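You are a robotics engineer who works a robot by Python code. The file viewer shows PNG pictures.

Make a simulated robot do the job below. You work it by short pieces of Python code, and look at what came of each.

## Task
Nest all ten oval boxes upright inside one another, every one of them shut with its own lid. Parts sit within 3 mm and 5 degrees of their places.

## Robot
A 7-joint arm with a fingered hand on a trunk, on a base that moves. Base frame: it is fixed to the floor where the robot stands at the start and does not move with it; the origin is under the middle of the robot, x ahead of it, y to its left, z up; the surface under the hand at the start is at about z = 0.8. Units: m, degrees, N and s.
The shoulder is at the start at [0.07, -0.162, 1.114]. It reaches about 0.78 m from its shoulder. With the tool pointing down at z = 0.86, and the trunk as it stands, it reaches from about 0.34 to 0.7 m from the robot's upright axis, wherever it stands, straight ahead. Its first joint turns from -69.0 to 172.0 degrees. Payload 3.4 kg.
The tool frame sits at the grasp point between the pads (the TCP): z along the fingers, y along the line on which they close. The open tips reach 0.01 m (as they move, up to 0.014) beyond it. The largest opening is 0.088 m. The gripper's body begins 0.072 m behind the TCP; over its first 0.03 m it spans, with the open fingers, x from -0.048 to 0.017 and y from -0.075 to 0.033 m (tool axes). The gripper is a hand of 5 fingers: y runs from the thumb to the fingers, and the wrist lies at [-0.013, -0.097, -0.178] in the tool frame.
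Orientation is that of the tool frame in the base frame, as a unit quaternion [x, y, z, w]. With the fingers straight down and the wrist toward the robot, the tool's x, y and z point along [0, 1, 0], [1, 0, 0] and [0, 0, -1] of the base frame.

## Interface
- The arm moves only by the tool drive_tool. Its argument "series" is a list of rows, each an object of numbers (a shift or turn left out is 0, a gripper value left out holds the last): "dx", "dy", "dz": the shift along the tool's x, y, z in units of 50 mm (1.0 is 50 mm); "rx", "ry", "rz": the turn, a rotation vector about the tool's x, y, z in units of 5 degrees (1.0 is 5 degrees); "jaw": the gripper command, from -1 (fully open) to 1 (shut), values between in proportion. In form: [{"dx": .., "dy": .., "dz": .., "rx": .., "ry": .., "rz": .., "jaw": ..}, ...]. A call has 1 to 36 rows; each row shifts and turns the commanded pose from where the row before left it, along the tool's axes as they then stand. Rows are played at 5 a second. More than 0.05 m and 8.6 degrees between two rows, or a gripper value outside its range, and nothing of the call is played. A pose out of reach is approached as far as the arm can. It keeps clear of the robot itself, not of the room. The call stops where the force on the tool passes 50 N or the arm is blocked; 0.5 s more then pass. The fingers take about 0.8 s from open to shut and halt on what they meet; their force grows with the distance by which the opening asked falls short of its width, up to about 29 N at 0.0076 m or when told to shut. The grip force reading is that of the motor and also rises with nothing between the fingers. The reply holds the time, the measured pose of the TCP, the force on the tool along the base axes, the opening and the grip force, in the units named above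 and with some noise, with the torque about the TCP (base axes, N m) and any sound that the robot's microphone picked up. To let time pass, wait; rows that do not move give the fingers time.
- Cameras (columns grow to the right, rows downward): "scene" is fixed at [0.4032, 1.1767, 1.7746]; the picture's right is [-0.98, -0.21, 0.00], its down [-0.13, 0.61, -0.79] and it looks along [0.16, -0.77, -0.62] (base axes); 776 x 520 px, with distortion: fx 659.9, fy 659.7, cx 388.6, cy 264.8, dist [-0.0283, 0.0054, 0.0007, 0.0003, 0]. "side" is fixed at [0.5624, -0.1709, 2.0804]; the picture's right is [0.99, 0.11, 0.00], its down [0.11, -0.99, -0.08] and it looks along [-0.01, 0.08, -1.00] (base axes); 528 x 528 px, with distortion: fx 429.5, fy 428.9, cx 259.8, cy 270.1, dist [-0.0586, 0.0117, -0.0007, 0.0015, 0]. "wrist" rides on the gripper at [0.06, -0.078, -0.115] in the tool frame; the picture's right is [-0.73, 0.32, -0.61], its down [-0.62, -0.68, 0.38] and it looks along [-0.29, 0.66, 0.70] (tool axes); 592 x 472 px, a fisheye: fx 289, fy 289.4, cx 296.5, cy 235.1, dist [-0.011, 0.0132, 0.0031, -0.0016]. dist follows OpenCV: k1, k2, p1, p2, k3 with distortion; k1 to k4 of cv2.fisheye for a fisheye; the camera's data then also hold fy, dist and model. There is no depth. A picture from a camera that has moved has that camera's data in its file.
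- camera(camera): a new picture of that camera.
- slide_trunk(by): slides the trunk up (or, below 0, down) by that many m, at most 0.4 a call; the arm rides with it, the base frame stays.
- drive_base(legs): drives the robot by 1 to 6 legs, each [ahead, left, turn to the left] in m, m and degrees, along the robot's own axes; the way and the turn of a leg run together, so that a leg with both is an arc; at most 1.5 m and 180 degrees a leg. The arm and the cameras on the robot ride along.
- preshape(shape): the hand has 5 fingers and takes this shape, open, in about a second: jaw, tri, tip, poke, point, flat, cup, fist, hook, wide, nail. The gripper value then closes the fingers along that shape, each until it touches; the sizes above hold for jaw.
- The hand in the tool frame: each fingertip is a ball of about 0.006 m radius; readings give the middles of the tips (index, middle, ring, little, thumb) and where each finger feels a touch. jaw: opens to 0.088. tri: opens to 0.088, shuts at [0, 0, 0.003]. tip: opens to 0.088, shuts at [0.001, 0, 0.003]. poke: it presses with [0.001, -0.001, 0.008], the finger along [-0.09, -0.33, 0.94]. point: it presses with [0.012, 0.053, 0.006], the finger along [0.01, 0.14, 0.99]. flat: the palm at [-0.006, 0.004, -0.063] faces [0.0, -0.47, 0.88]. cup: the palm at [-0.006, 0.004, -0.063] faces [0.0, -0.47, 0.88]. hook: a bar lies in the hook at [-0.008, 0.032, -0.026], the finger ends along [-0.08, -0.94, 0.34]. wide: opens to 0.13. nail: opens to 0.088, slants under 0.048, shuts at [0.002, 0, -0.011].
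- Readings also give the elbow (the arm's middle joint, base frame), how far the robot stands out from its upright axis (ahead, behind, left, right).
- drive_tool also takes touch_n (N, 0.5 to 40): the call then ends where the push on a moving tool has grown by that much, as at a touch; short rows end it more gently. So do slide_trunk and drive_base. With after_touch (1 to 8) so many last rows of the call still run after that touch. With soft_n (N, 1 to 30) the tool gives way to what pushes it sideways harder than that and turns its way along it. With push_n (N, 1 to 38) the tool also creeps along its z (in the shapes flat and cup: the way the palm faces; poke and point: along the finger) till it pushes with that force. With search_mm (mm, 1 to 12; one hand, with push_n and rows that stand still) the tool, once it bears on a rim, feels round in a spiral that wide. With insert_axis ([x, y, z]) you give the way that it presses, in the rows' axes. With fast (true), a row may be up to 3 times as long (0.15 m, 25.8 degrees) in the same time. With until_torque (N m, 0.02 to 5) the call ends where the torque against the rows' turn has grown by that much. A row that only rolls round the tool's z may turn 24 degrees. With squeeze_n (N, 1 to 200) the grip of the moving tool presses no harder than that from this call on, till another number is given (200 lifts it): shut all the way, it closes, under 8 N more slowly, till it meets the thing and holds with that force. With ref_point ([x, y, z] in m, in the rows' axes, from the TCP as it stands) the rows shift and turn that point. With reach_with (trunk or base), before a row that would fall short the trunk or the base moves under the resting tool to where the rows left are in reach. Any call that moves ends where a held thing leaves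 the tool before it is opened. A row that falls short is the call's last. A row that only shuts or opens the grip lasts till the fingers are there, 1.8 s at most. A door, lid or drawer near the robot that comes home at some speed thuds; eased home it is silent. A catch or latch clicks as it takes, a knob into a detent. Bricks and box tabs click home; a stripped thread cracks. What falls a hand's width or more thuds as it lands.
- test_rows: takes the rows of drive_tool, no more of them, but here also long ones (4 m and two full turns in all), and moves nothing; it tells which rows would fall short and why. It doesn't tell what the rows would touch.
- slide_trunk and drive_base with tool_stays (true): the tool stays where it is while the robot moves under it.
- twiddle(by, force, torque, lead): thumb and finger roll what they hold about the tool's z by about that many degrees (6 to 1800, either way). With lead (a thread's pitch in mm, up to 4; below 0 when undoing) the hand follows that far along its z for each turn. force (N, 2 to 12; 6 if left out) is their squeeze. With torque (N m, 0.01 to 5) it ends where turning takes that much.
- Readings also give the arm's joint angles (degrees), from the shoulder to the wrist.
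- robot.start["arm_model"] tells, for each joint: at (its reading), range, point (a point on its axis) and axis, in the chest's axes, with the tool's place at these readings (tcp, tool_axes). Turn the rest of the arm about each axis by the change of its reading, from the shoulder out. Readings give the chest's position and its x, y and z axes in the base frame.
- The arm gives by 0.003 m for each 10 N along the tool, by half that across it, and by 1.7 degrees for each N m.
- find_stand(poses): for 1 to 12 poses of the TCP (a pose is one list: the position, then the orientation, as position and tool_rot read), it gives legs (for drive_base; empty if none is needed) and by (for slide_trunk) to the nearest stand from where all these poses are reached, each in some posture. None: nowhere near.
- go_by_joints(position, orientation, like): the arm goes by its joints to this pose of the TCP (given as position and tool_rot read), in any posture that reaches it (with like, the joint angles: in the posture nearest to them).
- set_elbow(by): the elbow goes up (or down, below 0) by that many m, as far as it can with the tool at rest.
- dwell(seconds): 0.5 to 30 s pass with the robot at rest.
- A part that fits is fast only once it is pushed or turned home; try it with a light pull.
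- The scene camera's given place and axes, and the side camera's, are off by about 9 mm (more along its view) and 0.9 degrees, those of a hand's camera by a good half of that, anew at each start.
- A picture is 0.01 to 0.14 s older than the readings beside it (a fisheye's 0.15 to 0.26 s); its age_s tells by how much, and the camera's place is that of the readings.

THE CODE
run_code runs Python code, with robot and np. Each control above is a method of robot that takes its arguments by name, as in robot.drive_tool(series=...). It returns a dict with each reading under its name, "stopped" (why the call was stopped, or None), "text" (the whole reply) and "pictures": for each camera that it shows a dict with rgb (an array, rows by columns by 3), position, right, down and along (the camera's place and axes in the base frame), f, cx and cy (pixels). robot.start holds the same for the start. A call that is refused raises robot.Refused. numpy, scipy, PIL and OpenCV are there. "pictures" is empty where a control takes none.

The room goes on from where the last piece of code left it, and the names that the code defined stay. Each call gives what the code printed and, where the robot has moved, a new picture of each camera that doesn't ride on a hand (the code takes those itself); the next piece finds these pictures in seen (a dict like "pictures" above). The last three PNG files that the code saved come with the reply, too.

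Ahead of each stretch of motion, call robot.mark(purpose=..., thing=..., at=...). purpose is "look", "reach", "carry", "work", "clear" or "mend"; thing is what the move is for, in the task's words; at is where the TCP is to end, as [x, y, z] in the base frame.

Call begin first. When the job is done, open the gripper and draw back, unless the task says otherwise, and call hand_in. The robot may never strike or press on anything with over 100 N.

Request:
begin()

```text
The code runs in /workdir/runs/start0.
time_s: 0.0
position: [0.3937, 0.0338, 1.0517]
tool_rot: [0.707, 0.707, 0.001, -0.001]
wrist_force: [-0.1, -0.4, 0.2]
torque: [0.02, 0.03, -0.04]
finger_gap: 0.0875
finger_force: 0.1
shape: jaw
fingertips: [[0.0046, 0.0495, 0.002], [-0.009, 0.0498, 0.0039], [-0.0229, 0.0501, -0.0003], [-0.0363, 0.0481, -0.0156], [-0.0002, -0.0501, 0.0012]]
joint angles: [128.2, 18.3, -100.9, 125.7, 84.7, -80.8, 107.8]
elbow: [0.3121, -0.2338, 1.2972]
trunk travel left (down, up): [-0.6, 0.34]
robot x, y, heading: [0.0024, -0.0027, 0.1]
stands out: [0.458, 0.261, 0.261, 0.297]
chest position: [0.0004, -0.0004, 1.1148]
chest axes: [[1.0, 0.0, -0.0006], [0.0, 1.0, 0.001], [0.0006, -0.001, 1.0]]
at 0 s; pictures: scene, side
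```

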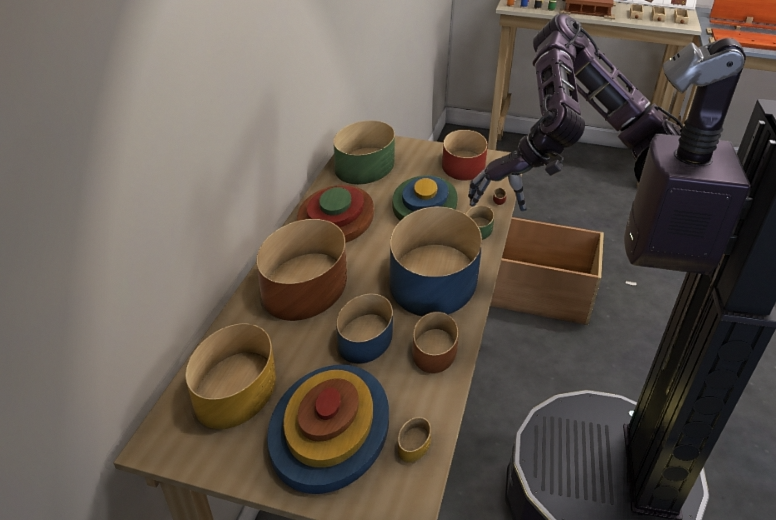

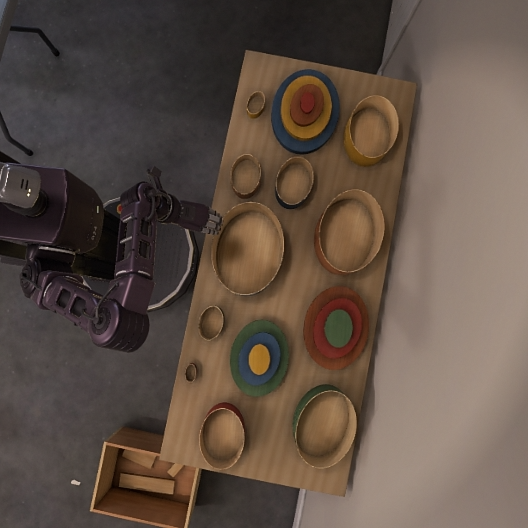

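```python
import numpy as np, cv2, json
from PIL import Image
st = robot.start
print({k:(v if k not in ('pictures',) else None) for k,v in st.items()})
for k,p in st['pictures'].items():
    print(k, {a:(b if a!='rgb' else b.shape) for a,b in p.items()})
def up(img, box, s, name):
    x0,y0,x1,y1 = box
    c = img[y0:y1,x0:x1]
    c = cv2.resize(c,None,fx=s,fy=s,interpolation=cv2.INTER_CUBIC)
    Image.fromarray(c).save(name)
P0 = st['pictures']
up(P0['scene']['rgb'],(100,100,560,520),3,'a.png')
up(P0['side']['rgb'],(140,30,440,510),3,'b.png')
w = robot.camera(camera='wrist')
print(w.keys())
pw = w['pictures']['wrist']
print({a:(b if a!='rgb' else b.shape) for a,b in pw.items()})
up(pw['rgb'],(0,0,592,472),2,'c.png')
```

```text
{'stopped': None, 'text': 'time_s: 0.0\nposition: [0.3937, 0.0338, 1.0517]\ntool_rot: [0.707, 0.707, 0.001, -0.001]\nwrist_force: [-0.1, -0.4, 0.2]\ntorque: [0.02, 0.03, -0.04]\nfinger_gap: 0.0875\nfinger_force: 0.1\nshape: jaw\nfingertips: [[0.0046, 0.0495, 0.002], [-0.009, 0.0498, 0.0039], [-0.0229, 0.0501, -0.0003], [-0.0363, 0.0481, -0.0156], [-0.0002, -0.0501, 0.0012]]\njoint angles: [128.2, 18.3, -100.9, 125.7, 84.7, -80.8, 107.8]\nelbow: [0.3121, -0.2338, 1.2972]\ntrunk travel left (down, up): [-0.6, 0.34]\nrobot x, y, heading: [0.0024, -0.0027, 0.1]\nstands out: [0.458, 0.261, 0.261, 0.297]\nchest position: [0.0004, -0.0004, 1.1148]\nchest axes: [[1.0, 0.0, -0.0006], [0.0, 1.0, 0.001], [0.0006, -0.001, 1.0]]', 'time_s': 0.0, 'position': [0.3937, 0.0338, 1.0517], 'tool_rot': [0.707, 0.707, 0.001, -0.001], 'wrist_force': [-0.1, -0.4, 0.2], 'torque': [0.02, 0.03, -0.04], 'finger_gap': 0.0875, 'finger_force': 0.1, 'shape': 'jaw', 'fingertips': [[0.0046, 0.0495, 0.002], [-0.009, 0.0498, 0.0039], [-0.0229, 0.0501, -0.0003], [-0.0363, 0.0481, -0.0156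], [-0.0002, -0.0501, 0.0012]], 'joint angles': [128.2, 18.3, -100.9, 125.7, 84.7, -80.8, 107.8], 'elbow': [0.3121, -0.2338, 1.2972], 'trunk travel left (down, up)': [-0.6, 0.34], 'robot x, y, heading': [0.0024, -0.0027, 0.1], 'stands out': [0.458, 0.261, 0.261, 0.297], 'chest position': [0.0004, -0.0004, 1.1148], 'chest axes': [[1.0, 0.0, -0.0006], [0.0, 1.0, 0.001], [0.0006, -0.001, 1.0]], 'pictures': None, 'arm_model': {'at': [128.17, 18.34, -100.89, 125.68, 84.68, -80.79, 107.75], 'range': [[-66.0, 170.0], [-23.0, 147.0], [-147.0, 147.0], [2.0, 144.0], [-164.0, 164.0], [-81.0, 81.0], [-172.0, 172.0]], 'point': [[0.0693, -0.094, 0.0001], [0.0693, -0.1606, 0.0002], [0.1384, -0.1897, 0.0546], [0.31, -0.2311, 0.1828], [0.3213, -0.1443, 0.1713], [0.2959, 0.0227, 0.1165], [0.3291, 0.0227, 0.0726]], 'axis': [[0.0, -1.0, 0.001], [0.6184, -0.0007, -0.7858], [0.7459, -0.3141, 0.5873], [-0.5605, 0.1802, 0.8083], [-0.1429, 0.9403, -0.3087], [0.7602, 0.3041, 0.5742], [0.6027, -0.0001, -0.7979]], 'slides': [False, False, False, False, False, False, False], 'tcp': [0.393, 0.0353, -0.0612], 'tool_axes': [[0.0007, 1.0, 0.0004], [1.0, -0.0007, 0.0011], [0.0011, 0.0004, -1.0]]}}
scene {'position': array([0.4032, 1.1767, 1.7746]), 'right': array([-0.9787, -0.2052,  0.    ]), 'down': array([-0.127 ,  0.6056, -0.7856]), 'along': array([ 0.1612, -0.7689, -0.6188]), 'f': 659.9, 'cx': 388.6, 'cy': 264.8, 'fy': 659.7, 'dist': array([-0.0283,  0.0054,  0.0007,  0.0003,  0.    ]), 'model': 'radial', 'age_s': 0.067, 'rgb': (520, 776, 3)}
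wrist {'position': array([0.3172, 0.0924, 1.1679]), 'right': array([ 0.3246, -0.7273,  0.6049]), 'down': array([-0.6819, -0.623 , -0.3833]), 'along': array([ 0.6555, -0.2881, -0.6981]), 'f': 289.0, 'cx': 296.5, 'cy': 235.1, 'fy': 289.4, 'dist': array([-0.011 ,  0.0132,  0.0031, -0.0016]), 'model': 'fisheye', 'age_s': 0.2, 'rgb': (472, 592, 3)}
side {'position': array([ 0.5624, -0.1709,  2.0804]), 'right': array([0.994 , 0.1097, 0.    ]), 'down': array([ 0.1093, -0.9906, -0.0824]), 'along': array([-0.009 ,  0.0819, -0.9966]), 'f': 429.5, 'cx': 259.8, 'cy': 270.1, 'fy': 428.9, 'dist': array([-0.0586,  0.0117, -0.0007,  0.0015,  0.    ]), 'model': 'radial', 'age_s': 0.058, 'rgb': (528, 528, 3)}
dict_keys(['stopped', 'text', 'taken', 'pictures'])
{'position': array([0.3172, 0.0924, 1.1679]), 'right': array([ 0.3246, -0.7273,  0.6049]), 'down': array([-0.6819, -0.623 , -0.3833]), 'along': array([ 0.6555, -0.2881, -0.6981]), 'f': 289.0, 'cx': 296.5, 'cy': 235.1, 'fy': 289.4, 'dist': array([-0.011 ,  0.0132,  0.0031, -0.0016]), 'model': 'fisheye', 'age_s': 0.2, 'rgb': (472, 592, 3)}
at 0 s; pictures: a.png, b.png, c.png
```

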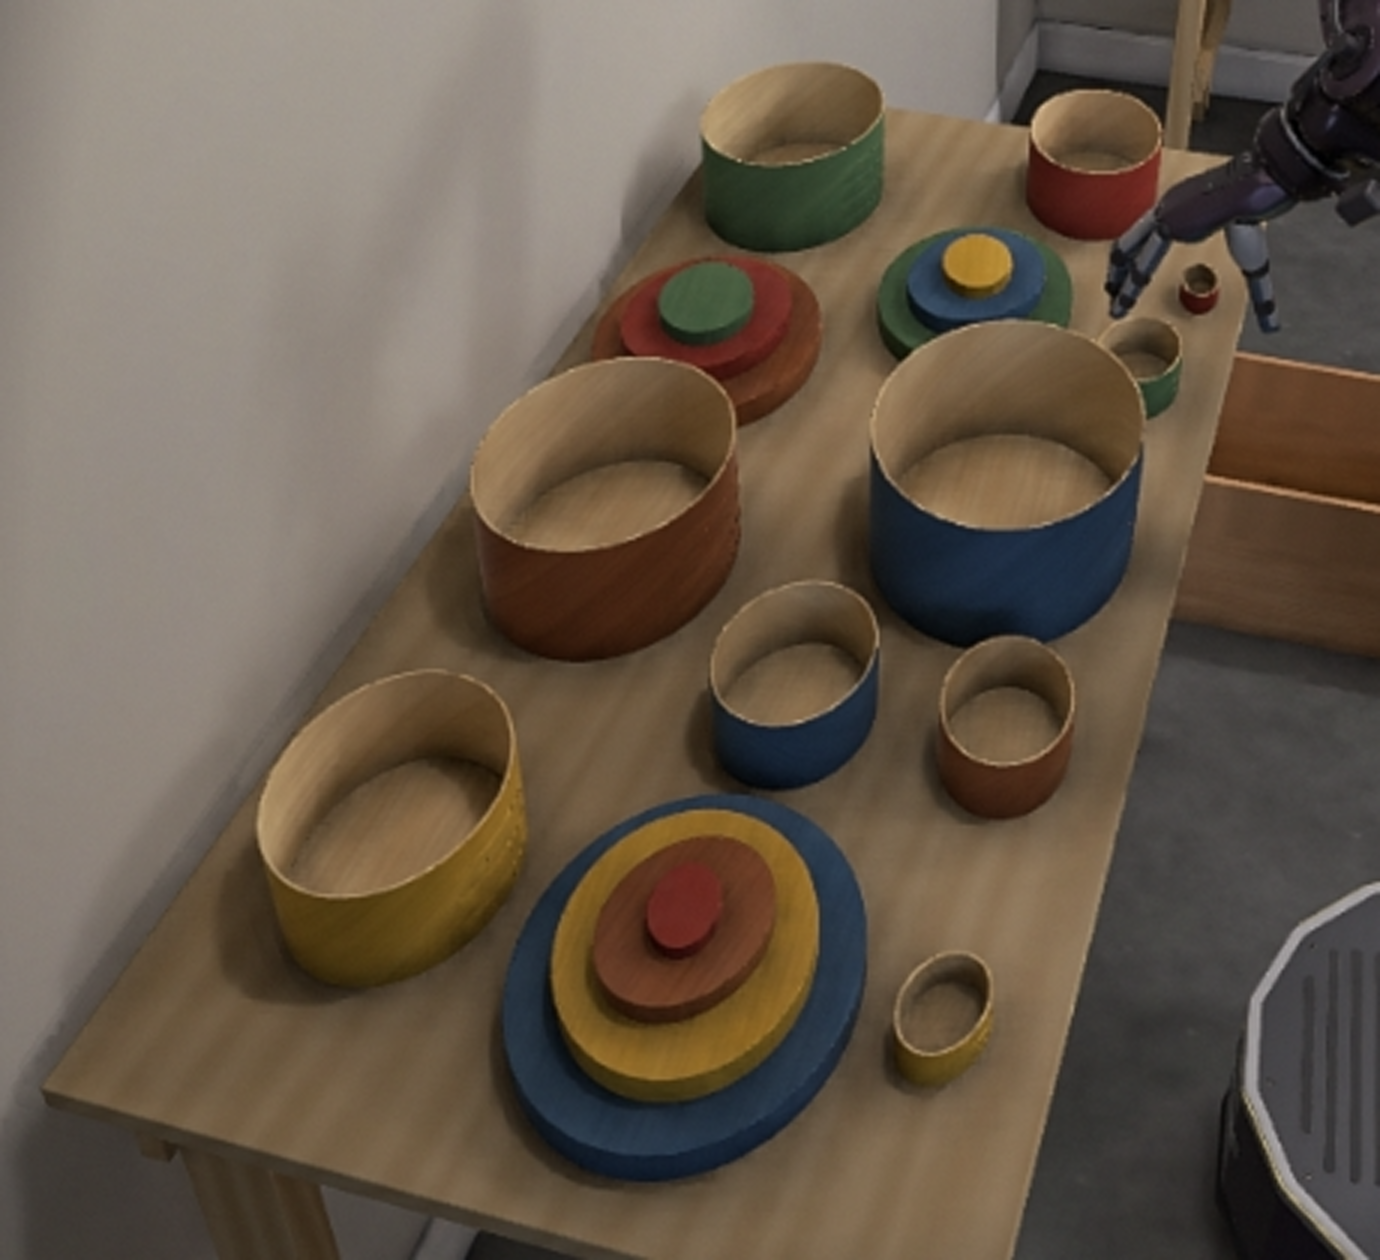

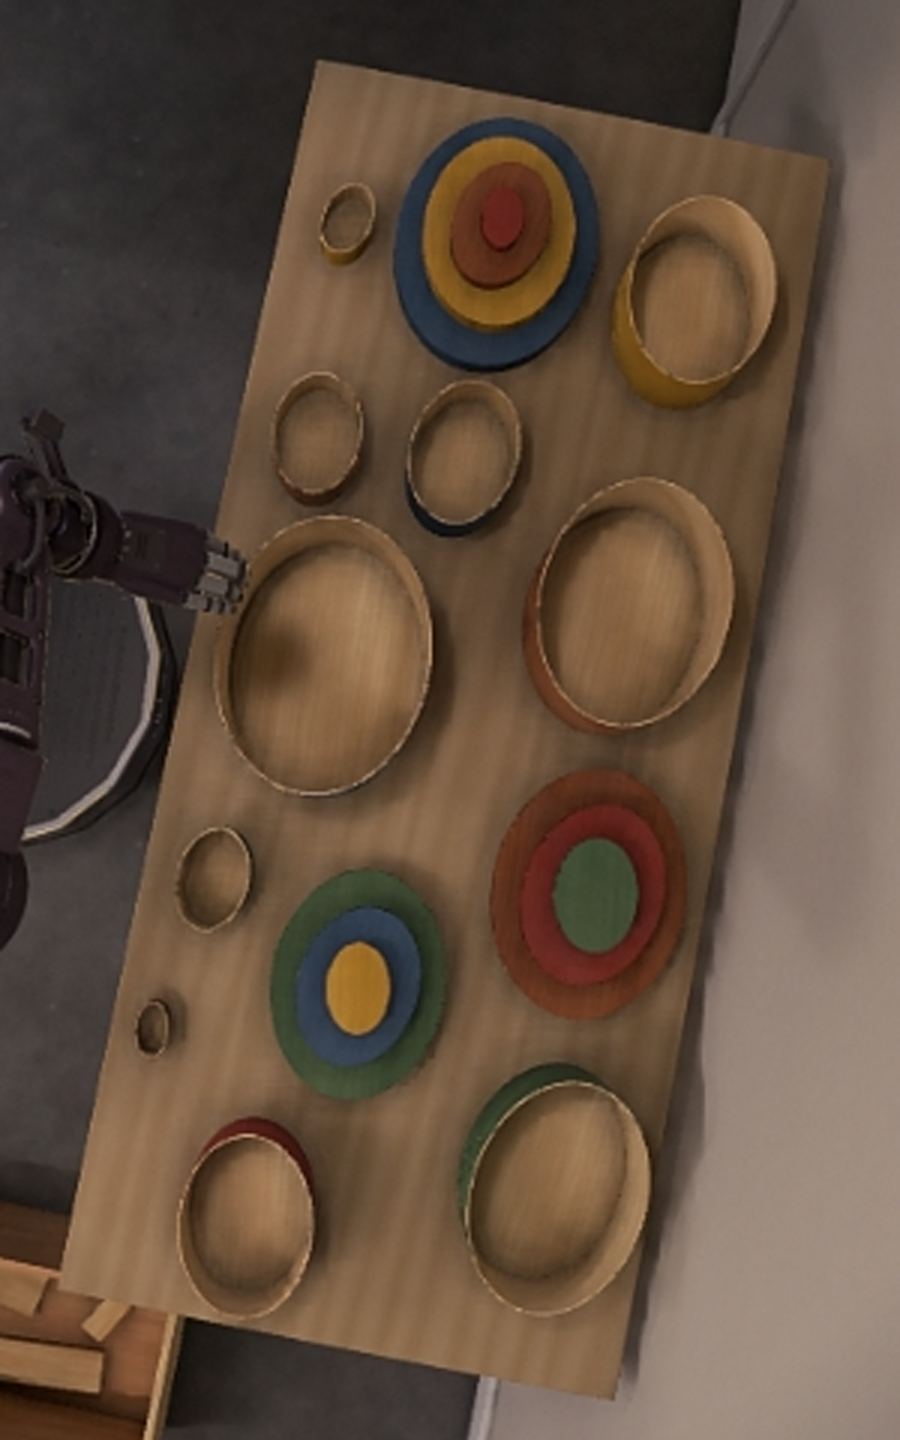

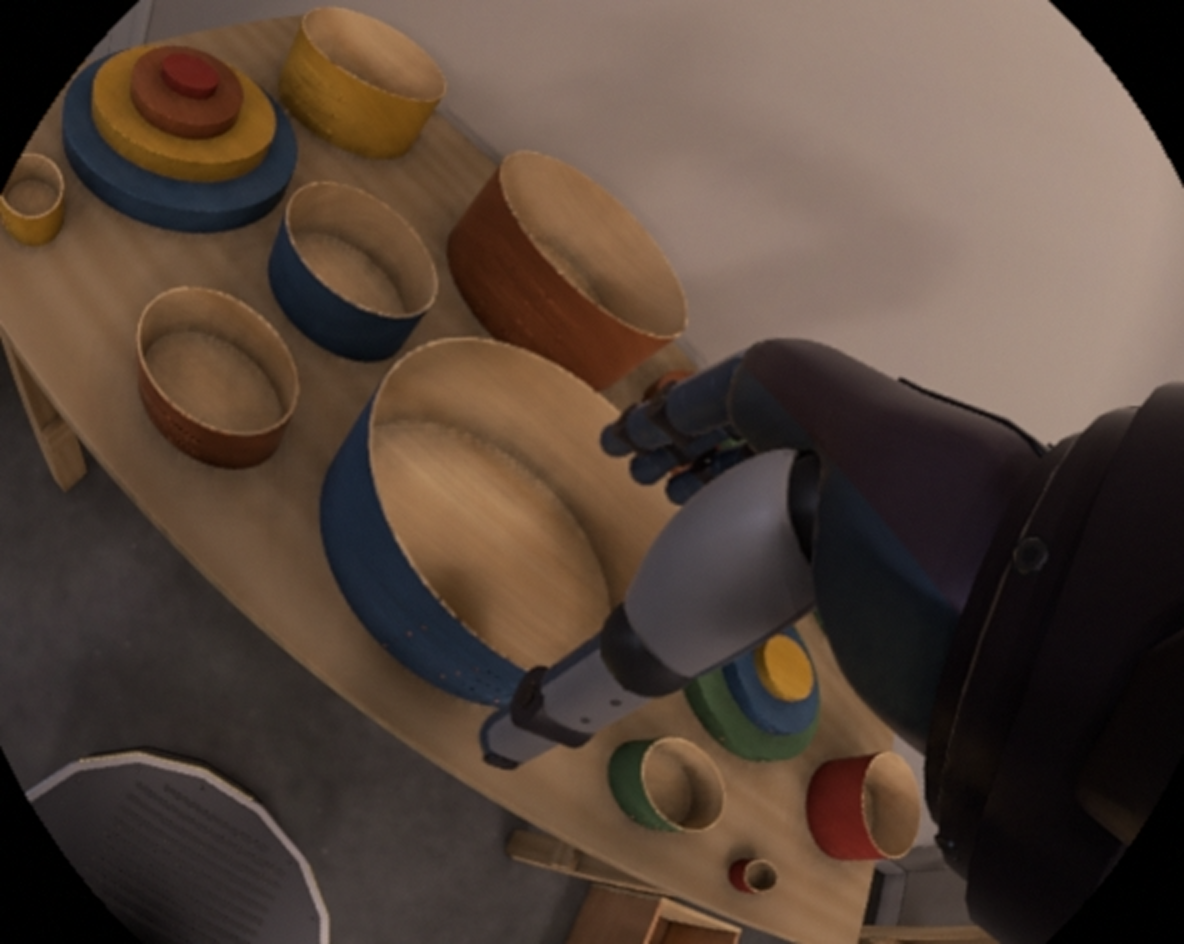

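```python
from scipy.spatial.transform import Rotation as Rot
from scipy.optimize import least_squares
from scipy.ndimage import map_coordinates, gaussian_filter
import time, pickle
def grab(name,n=4):
    ims=[];ps=[]
    for i in range(n):
        p=robot.camera(camera=name)['pictures'][name]
        ims.append(p['rgb'].astype(np.float32)); ps.append(p)
    q=dict(ps[-1]); q['rgb']=np.mean(ims,0)
    for k in ('position','right','down','along'):
        q[k]=np.mean([p[k] for p in ps],0)
    q['name']=name
    q['sd']=float(np.std(ims,0).mean()); q['psd']=np.std([p['position'] for p in ps],0)
    return q
t=time.time()
S0={n:grab(n,8) for n in ('scene','side','wrist')}
print(time.time()-t,[(n,S0[n]['sd'],S0[n]['psd']) for n in S0])
def camR(p):
    M=np.array([p['right'],p['down'],p['along']]).T
    U,_,Vt=np.linalg.svd(M); return U@Vt
def proj_c(p,Xc):
    x=Xc[...,0];y=Xc[...,1];z=Xc[...,2]; d=p['dist']
    if p['model']=='fisheye':
        r=np.hypot(x,y); th=np.arctan2(r,z); t2=th*th
        td=th*(1+d[0]*t2+d[1]*t2**2+d[2]*t2**3+d[3]*t2**4)
        s=td/np.maximum(r,1e-9); xd=x*s; yd=y*s
    else:
        x=x/z;y=y/z;r2=x*x+y*y
        k=1+d[0]*r2+d[1]*r2**2+d[4]*r2**3
        xd=x*k+2*d[2]*x*y+d[3]*(r2+2*x*x); yd=y*k+d[2]*(r2+2*y*y)+2*d[3]*x*y
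    return np.stack([p['f']*xd+p['cx'],p['fy']*yd+p['cy']],-1)
CAL={'scene':np.zeros(6),'side':np.zeros(6),'wrist':np.zeros(6)}
def pose(p,cal=None):
    c=(CAL if cal is None else cal)[p['name']]
    R=camR(p); return p['position']+R@c[:3], R@Rot.from_rotvec(c[3:]).as_matrix()
def proj(p,X,cal=None):
    t,R=pose(p,cal); return proj_c(p,(np.asarray(X,float)-t)@R)
def ray(p,uv,cal=None):
    uv=np.asarray(uv,float).reshape(-1,1,2)
    K=np.array([[p['f'],0,p['cx']],[0,p['fy'],p['cy']],[0,0,1]])
    if p['model']=='fisheye':
        xd=(uv[:,0,0]-p['cx'])/p['f']; yd=(uv[:,0,1]-p['cy'])/p['fy']; td=np.hypot(xd,yd); th=td.copy(); d=p['dist']
        for i in range(20):
            t2=th*th; th=td/(1+d[0]*t2+d[1]*t2**2+d[2]*t2**3+d[3]*t2**4)
        v=np.stack([np.sin(th)*xd/np.maximum(td,1e-9),np.sin(th)*yd/np.maximum(td,1e-9),np.cos(th)],-1)
    else:
        n=cv2.undistortPoints(uv,K,np.array(p['dist']))[:,0]
        v=np.c_[n,np.ones(len(n))]; v/=np.linalg.norm(v,axis=1)[:,None]
    t,R=pose(p,cal); return t,v@R.T
def onz(p,uv,z,cal=None):
    t,v=ray(p,uv,cal); return t+v*((z-t[2])/v[:,2])[:,None]
def tri(obs,cal=None):
    A=np.zeros((3,3));b=np.zeros(3);L=[]
    for p,uv in obs:
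        t,v=ray(p,uv,cal);v=v[0];M=np.eye(3)-np.outer(v,v);A+=M;b+=M@t;L.append((t,M))
    X=np.linalg.solve(A,b); return X,[float(np.linalg.norm(M@(X-t))) for t,M in L]
def u8(a,g=1.0): return np.clip(255*(np.clip(a,0,255)/255)**g,0,255).astype(np.uint8)
def a2(u,v): return ((u+.5)/3-.5+100,(v+.5)/3-.5+100)
def b2(u,v): return ((u+.5)/3-.5+140,(v+.5)/3-.5+30)
for nm,sa,sb in [('corner far left',(45,1090),(828,160)),('corner near right',(1237,157),(60,1291)),('lid0',(685,905),(503,216)),('lid1',(978,260),(358,988)),('lid2',(707,296),(596,895)),
  ('b9',(1008,424),(323,655)),('b8',(604,452),(637,602)),('b7',(793,113),(560,1198)),('b6',(388,783),(702,290)),('b5',(1096,131),(246,1226)),('b4',(795,652),(465,453)),('b3',(1008,698),(318,434)),('b2',(1140,348),(214,878)),('b1',(944,1002),(348,218)),('b0',(1199,277),(153,1028))]:
    print(nm,*[np.round(x,4) for x in tri([(S0['scene'],a2(*sa)),(S0['side'],b2(*sb))])])
print(onz(S0['side'],[b2(317,60),b2(828,160),b2(615,1398),b2(60,1291)],0.8))
up(u8(S0['scene']['rgb'],0.8),(170,300,470,510),5,'a.png')
up(u8(S0['scene']['rgb'],0.8),(240,110,530,330),5,'b.png')
```

```text
14.18580412864685 [('scene', 0.7294804453849792, array([0.00000000e+00, 0.00000000e+00, 2.22044605e-16])), ('side', 0.702630877494812, array([1.11022302e-16, 2.77555756e-17, 4.44089210e-16])), ('wrist', 1.8883309364318848, array([0.00000000e+00, 1.38777878e-17, 2.22044605e-16]))]
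corner far left [0.9989 0.5973 0.7817] [0.0186 0.0186]
corner near right [ 0.3642 -0.6373  0.8223] [0.0396 0.0396]
lid0 [0.6507 0.4472 0.8627] [0.0147 0.0147]
lid1 [ 0.5961 -0.3182  0.8554] [0.0196 0.0196]
lid2 [ 0.8118 -0.2061  0.8562] [0.0211 0.0211]
b9 [ 0.5278 -0.0147  0.9033] [0.0172 0.0172]
b8 [0.8148 0.0708 0.8921] [0.0185 0.0185]
b7 [ 0.8006 -0.4817  0.8926] [0.0219 0.0219]
b6 [0.8555 0.395  0.8651] [0.0175 0.0175]
b5 [ 0.5182 -0.5427  0.8769] [0.0203 0.0203]
b4 [0.6401 0.2065 0.8497] [0.0165 0.0165]
b3 [0.4931 0.2111 0.8411] [0.0149 0.0149]
b2 [ 0.4455 -0.2322  0.8409] [0.0172 0.0172]
b1 [0.495  0.4489 0.8169] [0.014 0.014]
b0 [ 0.4039 -0.3823  0.8259] [0.019 0.019]
[[ 0.42761273  0.62732     0.8       ]
 [ 0.97418974  0.57786237  0.8       ]
 [ 0.86882899 -0.69607119  0.8       ]
 [ 0.32004751 -0.65386499  0.8       ]]
at 0 s; pictures: a.png, b.png
```

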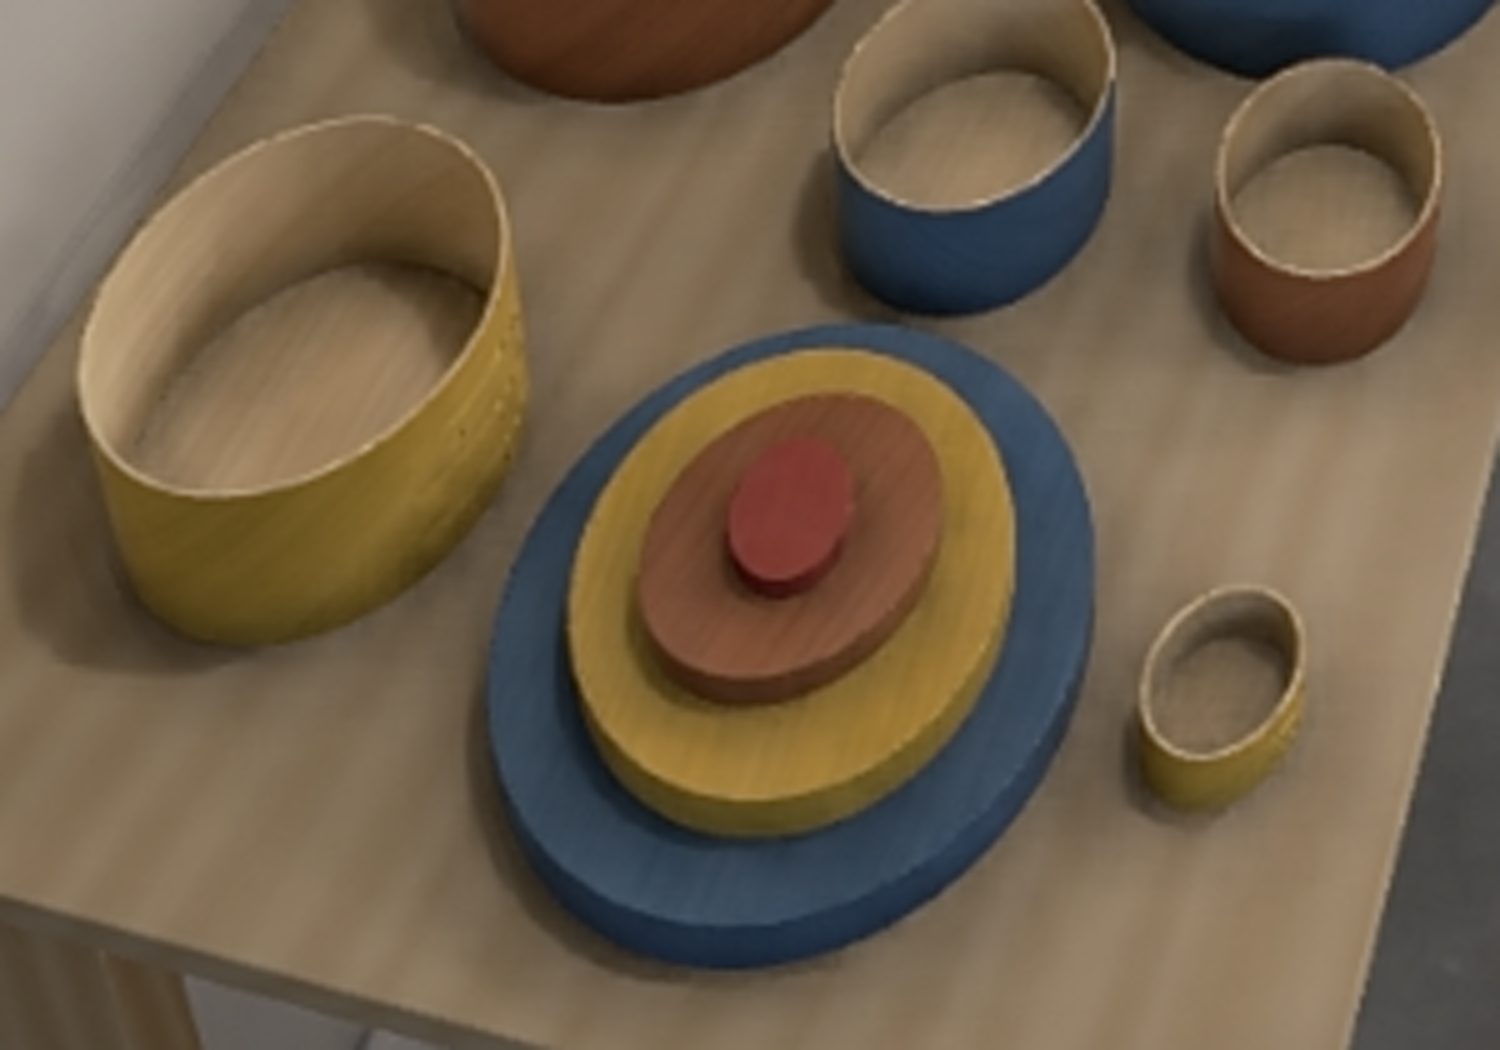

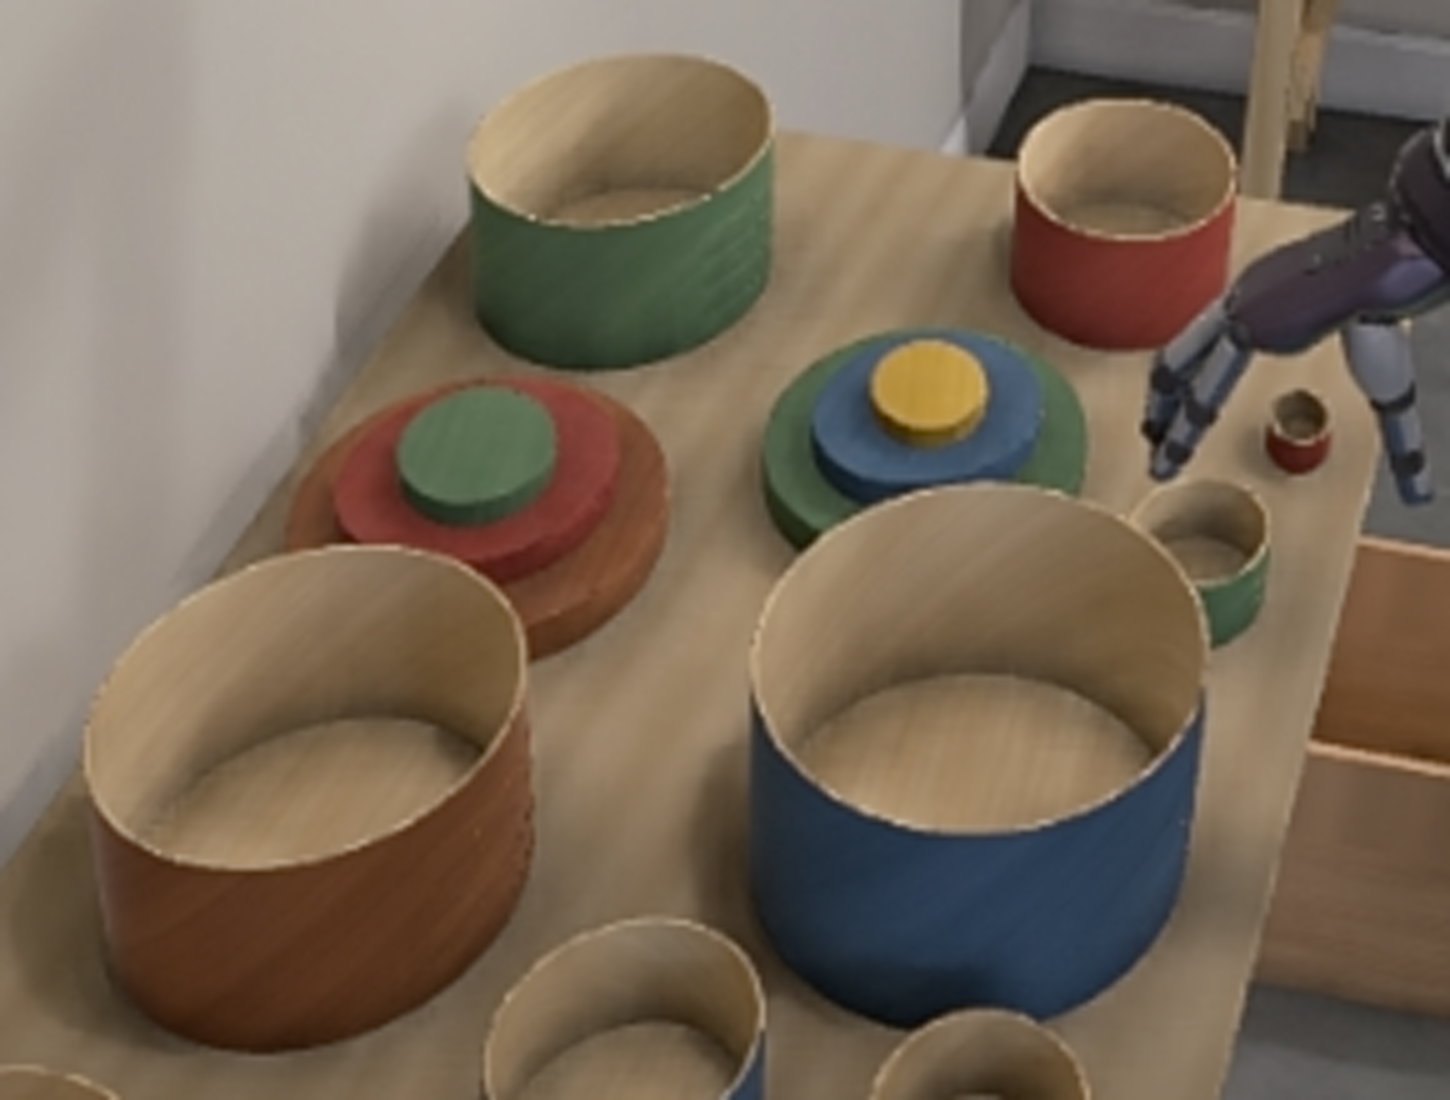

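```python
from scipy.special import erf
def c2(u,v): return ((u+.5)/2-.5,(v+.5)/2-.5)
pts={'L0':((685,905),(503,216),(190,72)),'L1':((978,260),(358,988),(784,667)),'L2':((707,296),(596,895),None),
'B9':((1008,424),(323,655),None),'B8':((604,452),(637,602),(594,245)),'B7':((793,113),(560,1198),None),'B6':((388,783),(702,290),(373,57)),'B5':((1096,131),(246,1226),(892,806)),
'B4':((795,652),(465,453),(360,250)),'B3':((1008,698),(318,434),(218,360)),'B2':((1140,348),(214,878),(683,785)),'B1':((944,1002),(348,218),(33,185)),'B0':((1199,277),(153,1028),(760,876)),
'C':((45,1090),(828,160),None)}
names=list(pts)
def res(x):
    cal={'scene':x[:6],'side':x[6:12],'wrist':x[12:18]}
    X=x[18:].reshape(-1,3); r=[]
    for n,Xi in zip(names,X):
        for cam,f,uv in zip(('scene','side','wrist'),(a2,b2,c2),pts[n]):
            if uv is not None: r+=list((proj(S0[cam],Xi,cal)-f(*uv))/1.5)
    sg=np.array([.006,.006,.009,.012,.012,.012]*2+[.003,.003,.005,.006,.006,.006])
    return np.r_[r,x[:18]/sg]
X0=[tri([(S0['scene'],a2(*pts[n][0])),(S0['side'],b2(*pts[n][1]))])[0] for n in names]
s=least_squares(res,np.r_[np.zeros(18),np.ravel(X0)],loss='soft_l1')
CAL={'scene':s.x[:6],'side':s.x[6:12],'wrist':s.x[12:18]}
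print(np.round(s.x[:18].reshape(3,6),4)); 
C0=dict(zip(names,s.x[18:].reshape(-1,3)))
for n in names: print(n,np.round(C0[n],4))
print(np.round(s.fun,1))
```

```text
[[-0.0004  0.0007  0.0041 -0.0055  0.0159 -0.0014]
 [ 0.0015 -0.0005 -0.004   0.0058  0.0075 -0.0029]
 [-0.0002  0.0003 -0.0009  0.0022  0.0008 -0.0005]]
L0 [0.6445 0.4553 0.8676]
L1 [ 0.5881 -0.313   0.8455]
L2 [ 0.8039 -0.201   0.8513]
B9 [ 0.5207 -0.0076  0.8991]
B8 [0.8075 0.0763 0.888 ]
B7 [ 0.792  -0.4792  0.8841]
B6 [0.8488 0.4006 0.8671]
B5 [ 0.5085 -0.5414  0.8655]
B4 [0.6333 0.2144 0.8494]
B3 [0.4867 0.2194 0.8407]
B2 [ 0.4367 -0.2273  0.8347]
B1 [0.4899 0.458  0.8215]
B0 [ 0.3937 -0.3788  0.8166]
C [0.991  0.6016 0.7887]
[-0.2 -0.2 -0.1 -0.3 -0.1  0.2 -0.1  0.5  0.2 -0.2  0.5  0.3  0.2  0.
  0.2 -0.   0.2  0.   0.2  0.   0.1  0.5 -0.1  0.3  0.3 -0.3  0.1  0.
  0.1 -0.   0.1  0.2  0.   0.2  0.1 -0.2  0.1 -0.1  0.1 -0.  -0.1  0.
  0.   0.1 -0.1 -0.   0.1 -0.  -0.2 -0.1 -0.1  0.  -0.1  0.  -0.1 -0.4
 -0.3  0.2 -0.3 -0.1 -0.3 -0.2  0.  -0.2 -0.2  0.2  0.2 -0.2 -0.1  0.1
 -0.2 -0.3  0.   0.   0.1 -0.  -0.1  0.1  0.5 -0.5  1.3 -0.1  0.3 -0.1
 -0.4  0.5  0.6 -0.2 -0.1  0.1 -0.2  0.4  0.1 -0.1]
at 0 s; pictures: none, as the robot has not moved
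```

```python
src = r'''
import numpy as np, cv2
from PIL import Image
from scipy.spatial.transform import Rotation as Rot
from scipy.optimize import least_squares
from scipy.ndimage import map_coordinates
from scipy.special import erf
WALL=0.0025
# object: dict(x,y,z (top), yaw (long axis, rad), tx,ty (tilt about base x,y), a,b,h, kind)
def oR(o): return Rot.from_rotvec([o.get('tx',0),o.get('ty',0),0]).as_matrix()@Rot.from_rotvec([0,0,o['yaw']]).as_matrix()
def curve(o,kind,t):
    a,b=o['a'],o['b']; c,s=np.cos(t),np.sin(t)
    n=np.stack([c/a,s/b,0*t],-1); n/=np.linalg.norm(n,axis=-1)[...,None]
    P=np.stack([a*c,b*s,0*t],-1)
    if kind=='rim': P=P-n*WALL/2
    if kind=='in': P=P-n*WALL
    if kind=='bot': P[...,2]=-o['h']
    R=oR(o); return P@R.T+np.array([o['x'],o['y'],o['z']]), n@R.T
def hidden(t,X,objs,own=None):
    hid=np.zeros(len(X),bool)
    for nm,o in objs.items():
        if nm==own: continue
        R=oR(o); c=np.array([o['x'],o['y'],o['z']])
        A=(t-c)@R; B=(X-c)@R; D=B-A; L=np.linalg.norm(D,axis=1)
        sc=np.array([1/o['a'],1/o['b']])
        a2=((D[:,:2]*sc)**2).sum(1); b2=((D[:,:2]*sc)*(A[:2]*sc)).sum(1); c2=((A[:2]*sc)**2).sum()-1
        disc=b2*b2-a2*c2; ok=disc>0; sq=np.sqrt(np.maximum(disc,0))
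        for sg in (-1,1):
            s=(-b2+sg*sq)/a2; z=A[2]+s*D[:,2]
            hid|=ok&(s>0)&(s<1-0.002/L)&(z<0)&(z>-o['h'])
        if o['kind']=='L':
            s=-A[2]/D[:,2]; q=(A[:2]+s[:,None]*D[:,:2])*sc
            hid|=(s>0)&(s<1-0.002/L)&((q**2).sum(1)<1)
    return hid
def measure(p,objs,nm,kind,rad=3.0,step=3.0,cal=None,minc=5.0):
    o=objs[nm]; t0,Rc=pose(p,cal)
    tt=np.linspace(0,2*np.pi,361); uv=proj(p,curve(o,kind,tt)[0],cal)
    s=np.r_[0,np.cumsum(np.linalg.norm(np.diff(uv,axis=0),axis=1))]
    n=int(np.clip(s[-1]/step,16,140)); t=np.interp(np.arange(n)*s[-1]/n,s,tt)
    X,N=curve(o,kind,t); uv=proj(p,X,cal)
    T=proj(p,curve(o,kind,t+1e-3)[0],cal)-uv; sp=np.linalg.norm(T,axis=1)/1e-3; T/=np.linalg.norm(T,axis=1)[:,None]
    nr=np.c_[T[:,1],-T[:,0]]
    V=t0-X; dist=np.linalg.norm(V,axis=1); V/=dist[:,None]; face=(V*N).sum(1)
    H,W=p['rgb'].shape[:2]
    ok=(uv[:,0]>8)&(uv[:,0]<W-8)&(uv[:,1]>8)&(uv[:,1]<H-8)&(((X-t0)@Rc)[:,2]>0.01)
    if p['name']=='wrist': ok&=np.hypot(uv[:,0]-p['cx'],uv[:,1]-p['cy'])<310
    mg=2.5*dist[:,None]/p['f']
    for d in (Rc[:,0],-Rc[:,0],Rc[:,1],-Rc[:,1]):
        ok&=~hidden(t0,X+d*mg,objs,nm)
    if kind in('bot','top') :
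        other=proj(p,curve(o,'top' if kind=='bot' else 'bot',t)[0],cal); sep=np.abs(((other-uv)*nr).sum(1))
        if kind=='bot': ok&=(face>0.05)&(sep>3.0)
        else: ok&=(face<0.0)|(sep>3.0)
    if p.get('mask') is not None:
        ok&=~p['mask'][np.clip(uv[:,1].round().astype(int),0,H-1),np.clip(uv[:,0].round().astype(int),0,W-1)]
    if not ok.any(): return None
    t,uv,nr,sp=t[ok],uv[ok],nr[ok],sp[ok]
    wpx=np.abs(((proj(p,curve(o,'top',t)[0],cal)-proj(p,curve(o,'in',t)[0],cal))*nr).sum(1))
    half=2.25+(wpx.max()/2 if kind=='rim' else 0)
    ds=0.25; m=int(np.ceil((rad+half)/ds)); off=np.arange(-m,m+1)*ds
    prof=0
    ks=(-1.5,-.75,0,.75,1.5)
    for k in ks:
        u=proj(p,curve(o,kind,t+k/sp)[0],cal)
        q=u[:,None,:]+off[None,:,None]*nr[:,None,:]
        prof=prof+np.stack([map_coordinates(p['rgb'][...,c],[q[...,1],q[...,0]],order=1,mode='nearest') for c in range(3)],-1)/len(ks)
    sig=p.get('sig',0.75); out=[]; hw=int(half/ds); xs=np.arange(-hw,hw+1)*ds; nr_=int(rad/ds)
    for i in range(len(t)):
        win=np.lib.stride_tricks.sliding_window_view(prof[i],2*hw+1,axis=0)[m-hw-nr_:m-hw+nr_+1]
        if kind=='rim':
            w=max(wpx[i],0.3); e1=.5*(1+erf((xs+w/2)/sig/2**.5)); e2=.5*(1+erf((xs-w/2)/sig/2**.5))
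            B=np.c_[1-e1,e1-e2,e2]; co=win@np.linalg.pinv(B).T; rs=((win-co@B.T)**2).sum((1,2))
            tot=((win-win.mean(2,keepdims=True))**2).sum((1,2)); lum=co.mean(1)
            good=lum[:,1]>np.maximum(lum[:,0],lum[:,2])+2
            sc=np.where(good,np.sqrt(tot/len(xs))*(1-rs/(tot+1e-9))**4,0)
            j=int(np.argmax(sc)); con=np.sqrt(tot[j]/len(xs))*2
            if sc[j]<=0: continue
            lo=max(j-3,0); j=lo+int(np.argmin(np.where(good,rs/(tot+1e-9),9)[lo:j+4])); y=-rs/(tot+1e-9)
        else:
            g=xs*np.exp(-xs**2/2/0.8**2); g/=np.abs(g).sum()/2
            d=win@g; ch=d-d.mean(1,keepdims=True); y=np.sqrt((d.mean(1)**2)+3*(ch**2).sum(1))
            j=int(np.argmax(y*np.exp(-(np.arange(-nr_,nr_+1)*ds/(2*rad))**2))); con=y[j]
            while 0<j<len(y)-1 and (y[j+1]>y[j] or y[j-1]>y[j]): j+=1 if y[j+1]>y[j-1] else -1
        if j<=0 or j>=len(y)-1 or con<minc: continue
        den=y[j-1]-2*y[j]+y[j+1]; dj=np.clip(0.5*(y[j-1]-y[j+1])/den,-1,1) if den<0 else 0
        out.append((t[i],*(uv[i]+nr[i]*(j-nr_+dj)*ds),*nr[i],min(1,con/(3*minc))))
    return (p,nm,kind,np.array(out)) if len(out)>2 else None
def kinds(o): return o.get('use') or (('rim','bot') if o['kind']=='B' else ('top','bot'))
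def meas_all(ps,objs,names,rad,cal=None):
    M=[measure(p,objs,n,k,rad,cal=cal) for p in ps for n in names for k in kinds(objs[n])]
    return [m for m in M if m]
def resid(m,o,cal=None):
    p,nm,kind,D=m
    return ((proj(p,curve(o,kind,D[:,0])[0],cal)-D[:,1:3])*D[:,3:5]).sum(1)*D[:,5]
def draw(p,objs,box=None,s=3,name='a.png',M=None,g=0.8,names=None):
    H,W=p['rgb'].shape[:2]; box=box or (0,0,W,H); x0,y0,x1,y1=box
    im=cv2.resize(u8(p['rgb'],g)[y0:y1,x0:x1],None,fx=s,fy=s,interpolation=cv2.INTER_CUBIC).copy()
    f=lambda uv:((uv-[x0,y0]+.5)*s-.5)
    t0,Rc=pose(p)
    for nm,o in objs.items():
        if names is not None and nm not in names: continue
        for k in (('rim','bot') if o['kind']=='B' else ('top','bot')):
            X,N=curve(o,k,np.linspace(0,2*np.pi,72,endpoint=False)); ok=~hidden(t0,X,objs,nm)&(((X-t0)@Rc)[:,2]>0.01)
            if k=='bot': ok&=((t0-X)*N).sum(1)>0
            for q in f(proj(p,X))[ok]: cv2.circle(im,(int(q[0]*8),int(q[1]*8)),9,(0,255,255),-1,cv2.LINE_AA,3)
    for m in (M or []):
        if m[0] is p:
            for q in f(m[3][:,1:3]): cv2.circle(im,(int(q[0]*8),int(q[1]*8)),8,(255,0,255),-1,cv2.LINE_AA,3)
    if name: Image.fromarray(im).save(name)
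    return im
'''
exec(src)
ZT=0.786
yaw0={'B0':88,'B1':75,'B2':75,'B3':82,'B4':72,'B5':92,'B6':75,'B7':70,'B8':72,'B9':80}
O={}
for k in range(10):
    c=C0['B%d'%k]; O['B%d'%k]=dict(kind='B',x=c[0],y=c[1],z=c[2],yaw=np.radians(yaw0['B%d'%k]),a=0.026+0.0115*k,b=0.017+0.009*k,h=c[2]-ZT)
def lidat(k,uv,z,h,yaw):
    c=onz(S0['side'],b2(*uv),z)[0]; O['L%d'%k]=dict(kind='L',x=c[0],y=c[1],z=z,yaw=np.radians(yaw),a=0.029+0.0115*k,b=0.02+0.009*k,h=h)
lidat(0,(503,216),0.8676,0.014,88);lidat(3,(502,221),0.853,0.018,78);lidat(6,(500,230),0.835,0.022,84);lidat(9,(497,239),0.812,0.026,80)
lidat(1,(358,988),0.8455,0.015,95);lidat(4,(358,987),0.83,0.02,80);lidat(7,(358,984),0.81,0.024,90)
lidat(2,(596,895),0.8513,0.017,85);lidat(5,(593,894),0.833,0.021,78);lidat(8,(588,894),0.811,0.025,88)
def polymask(shape,polys,f=lambda u,v:(u,v)):
    m=np.zeros(shape[:2],np.uint8)
    for P in polys: cv2.fillPoly(m,[np.array([f(*q) for q in P]).round().astype(np.int32)],1)
    return m>0
S0['wrist']['mask']=polymask((472,592),[[(590,420),(760,325),(1184,370),(1184,944),(960,944),(915,750),(800,625),(680,700),(590,755),(500,780),(465,750),(500,680),(600,610),(655,515),(600,470)]],c2)
S0['scene']['mask']=polymask((520,776),[[(1098,325),(1100,235),(1170,175),(1380,0),(1380,250),(1290,340),(1250,335),(1215,250),(1175,255),(1140,325)]],a2)
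S0['side']['mask']=polymask((528,528),[[(0,450),(258,540),(250,625),(0,620)]],b2)
draw(S0['scene'],O,(100,100,560,520),3,'a.png');draw(S0['side'],O,(140,30,440,510),3,'b.png');draw(S0['wrist'],O,None,2,'c.png');
```

```text
at 0 s; pictures: a.png, b.png, c.png
```

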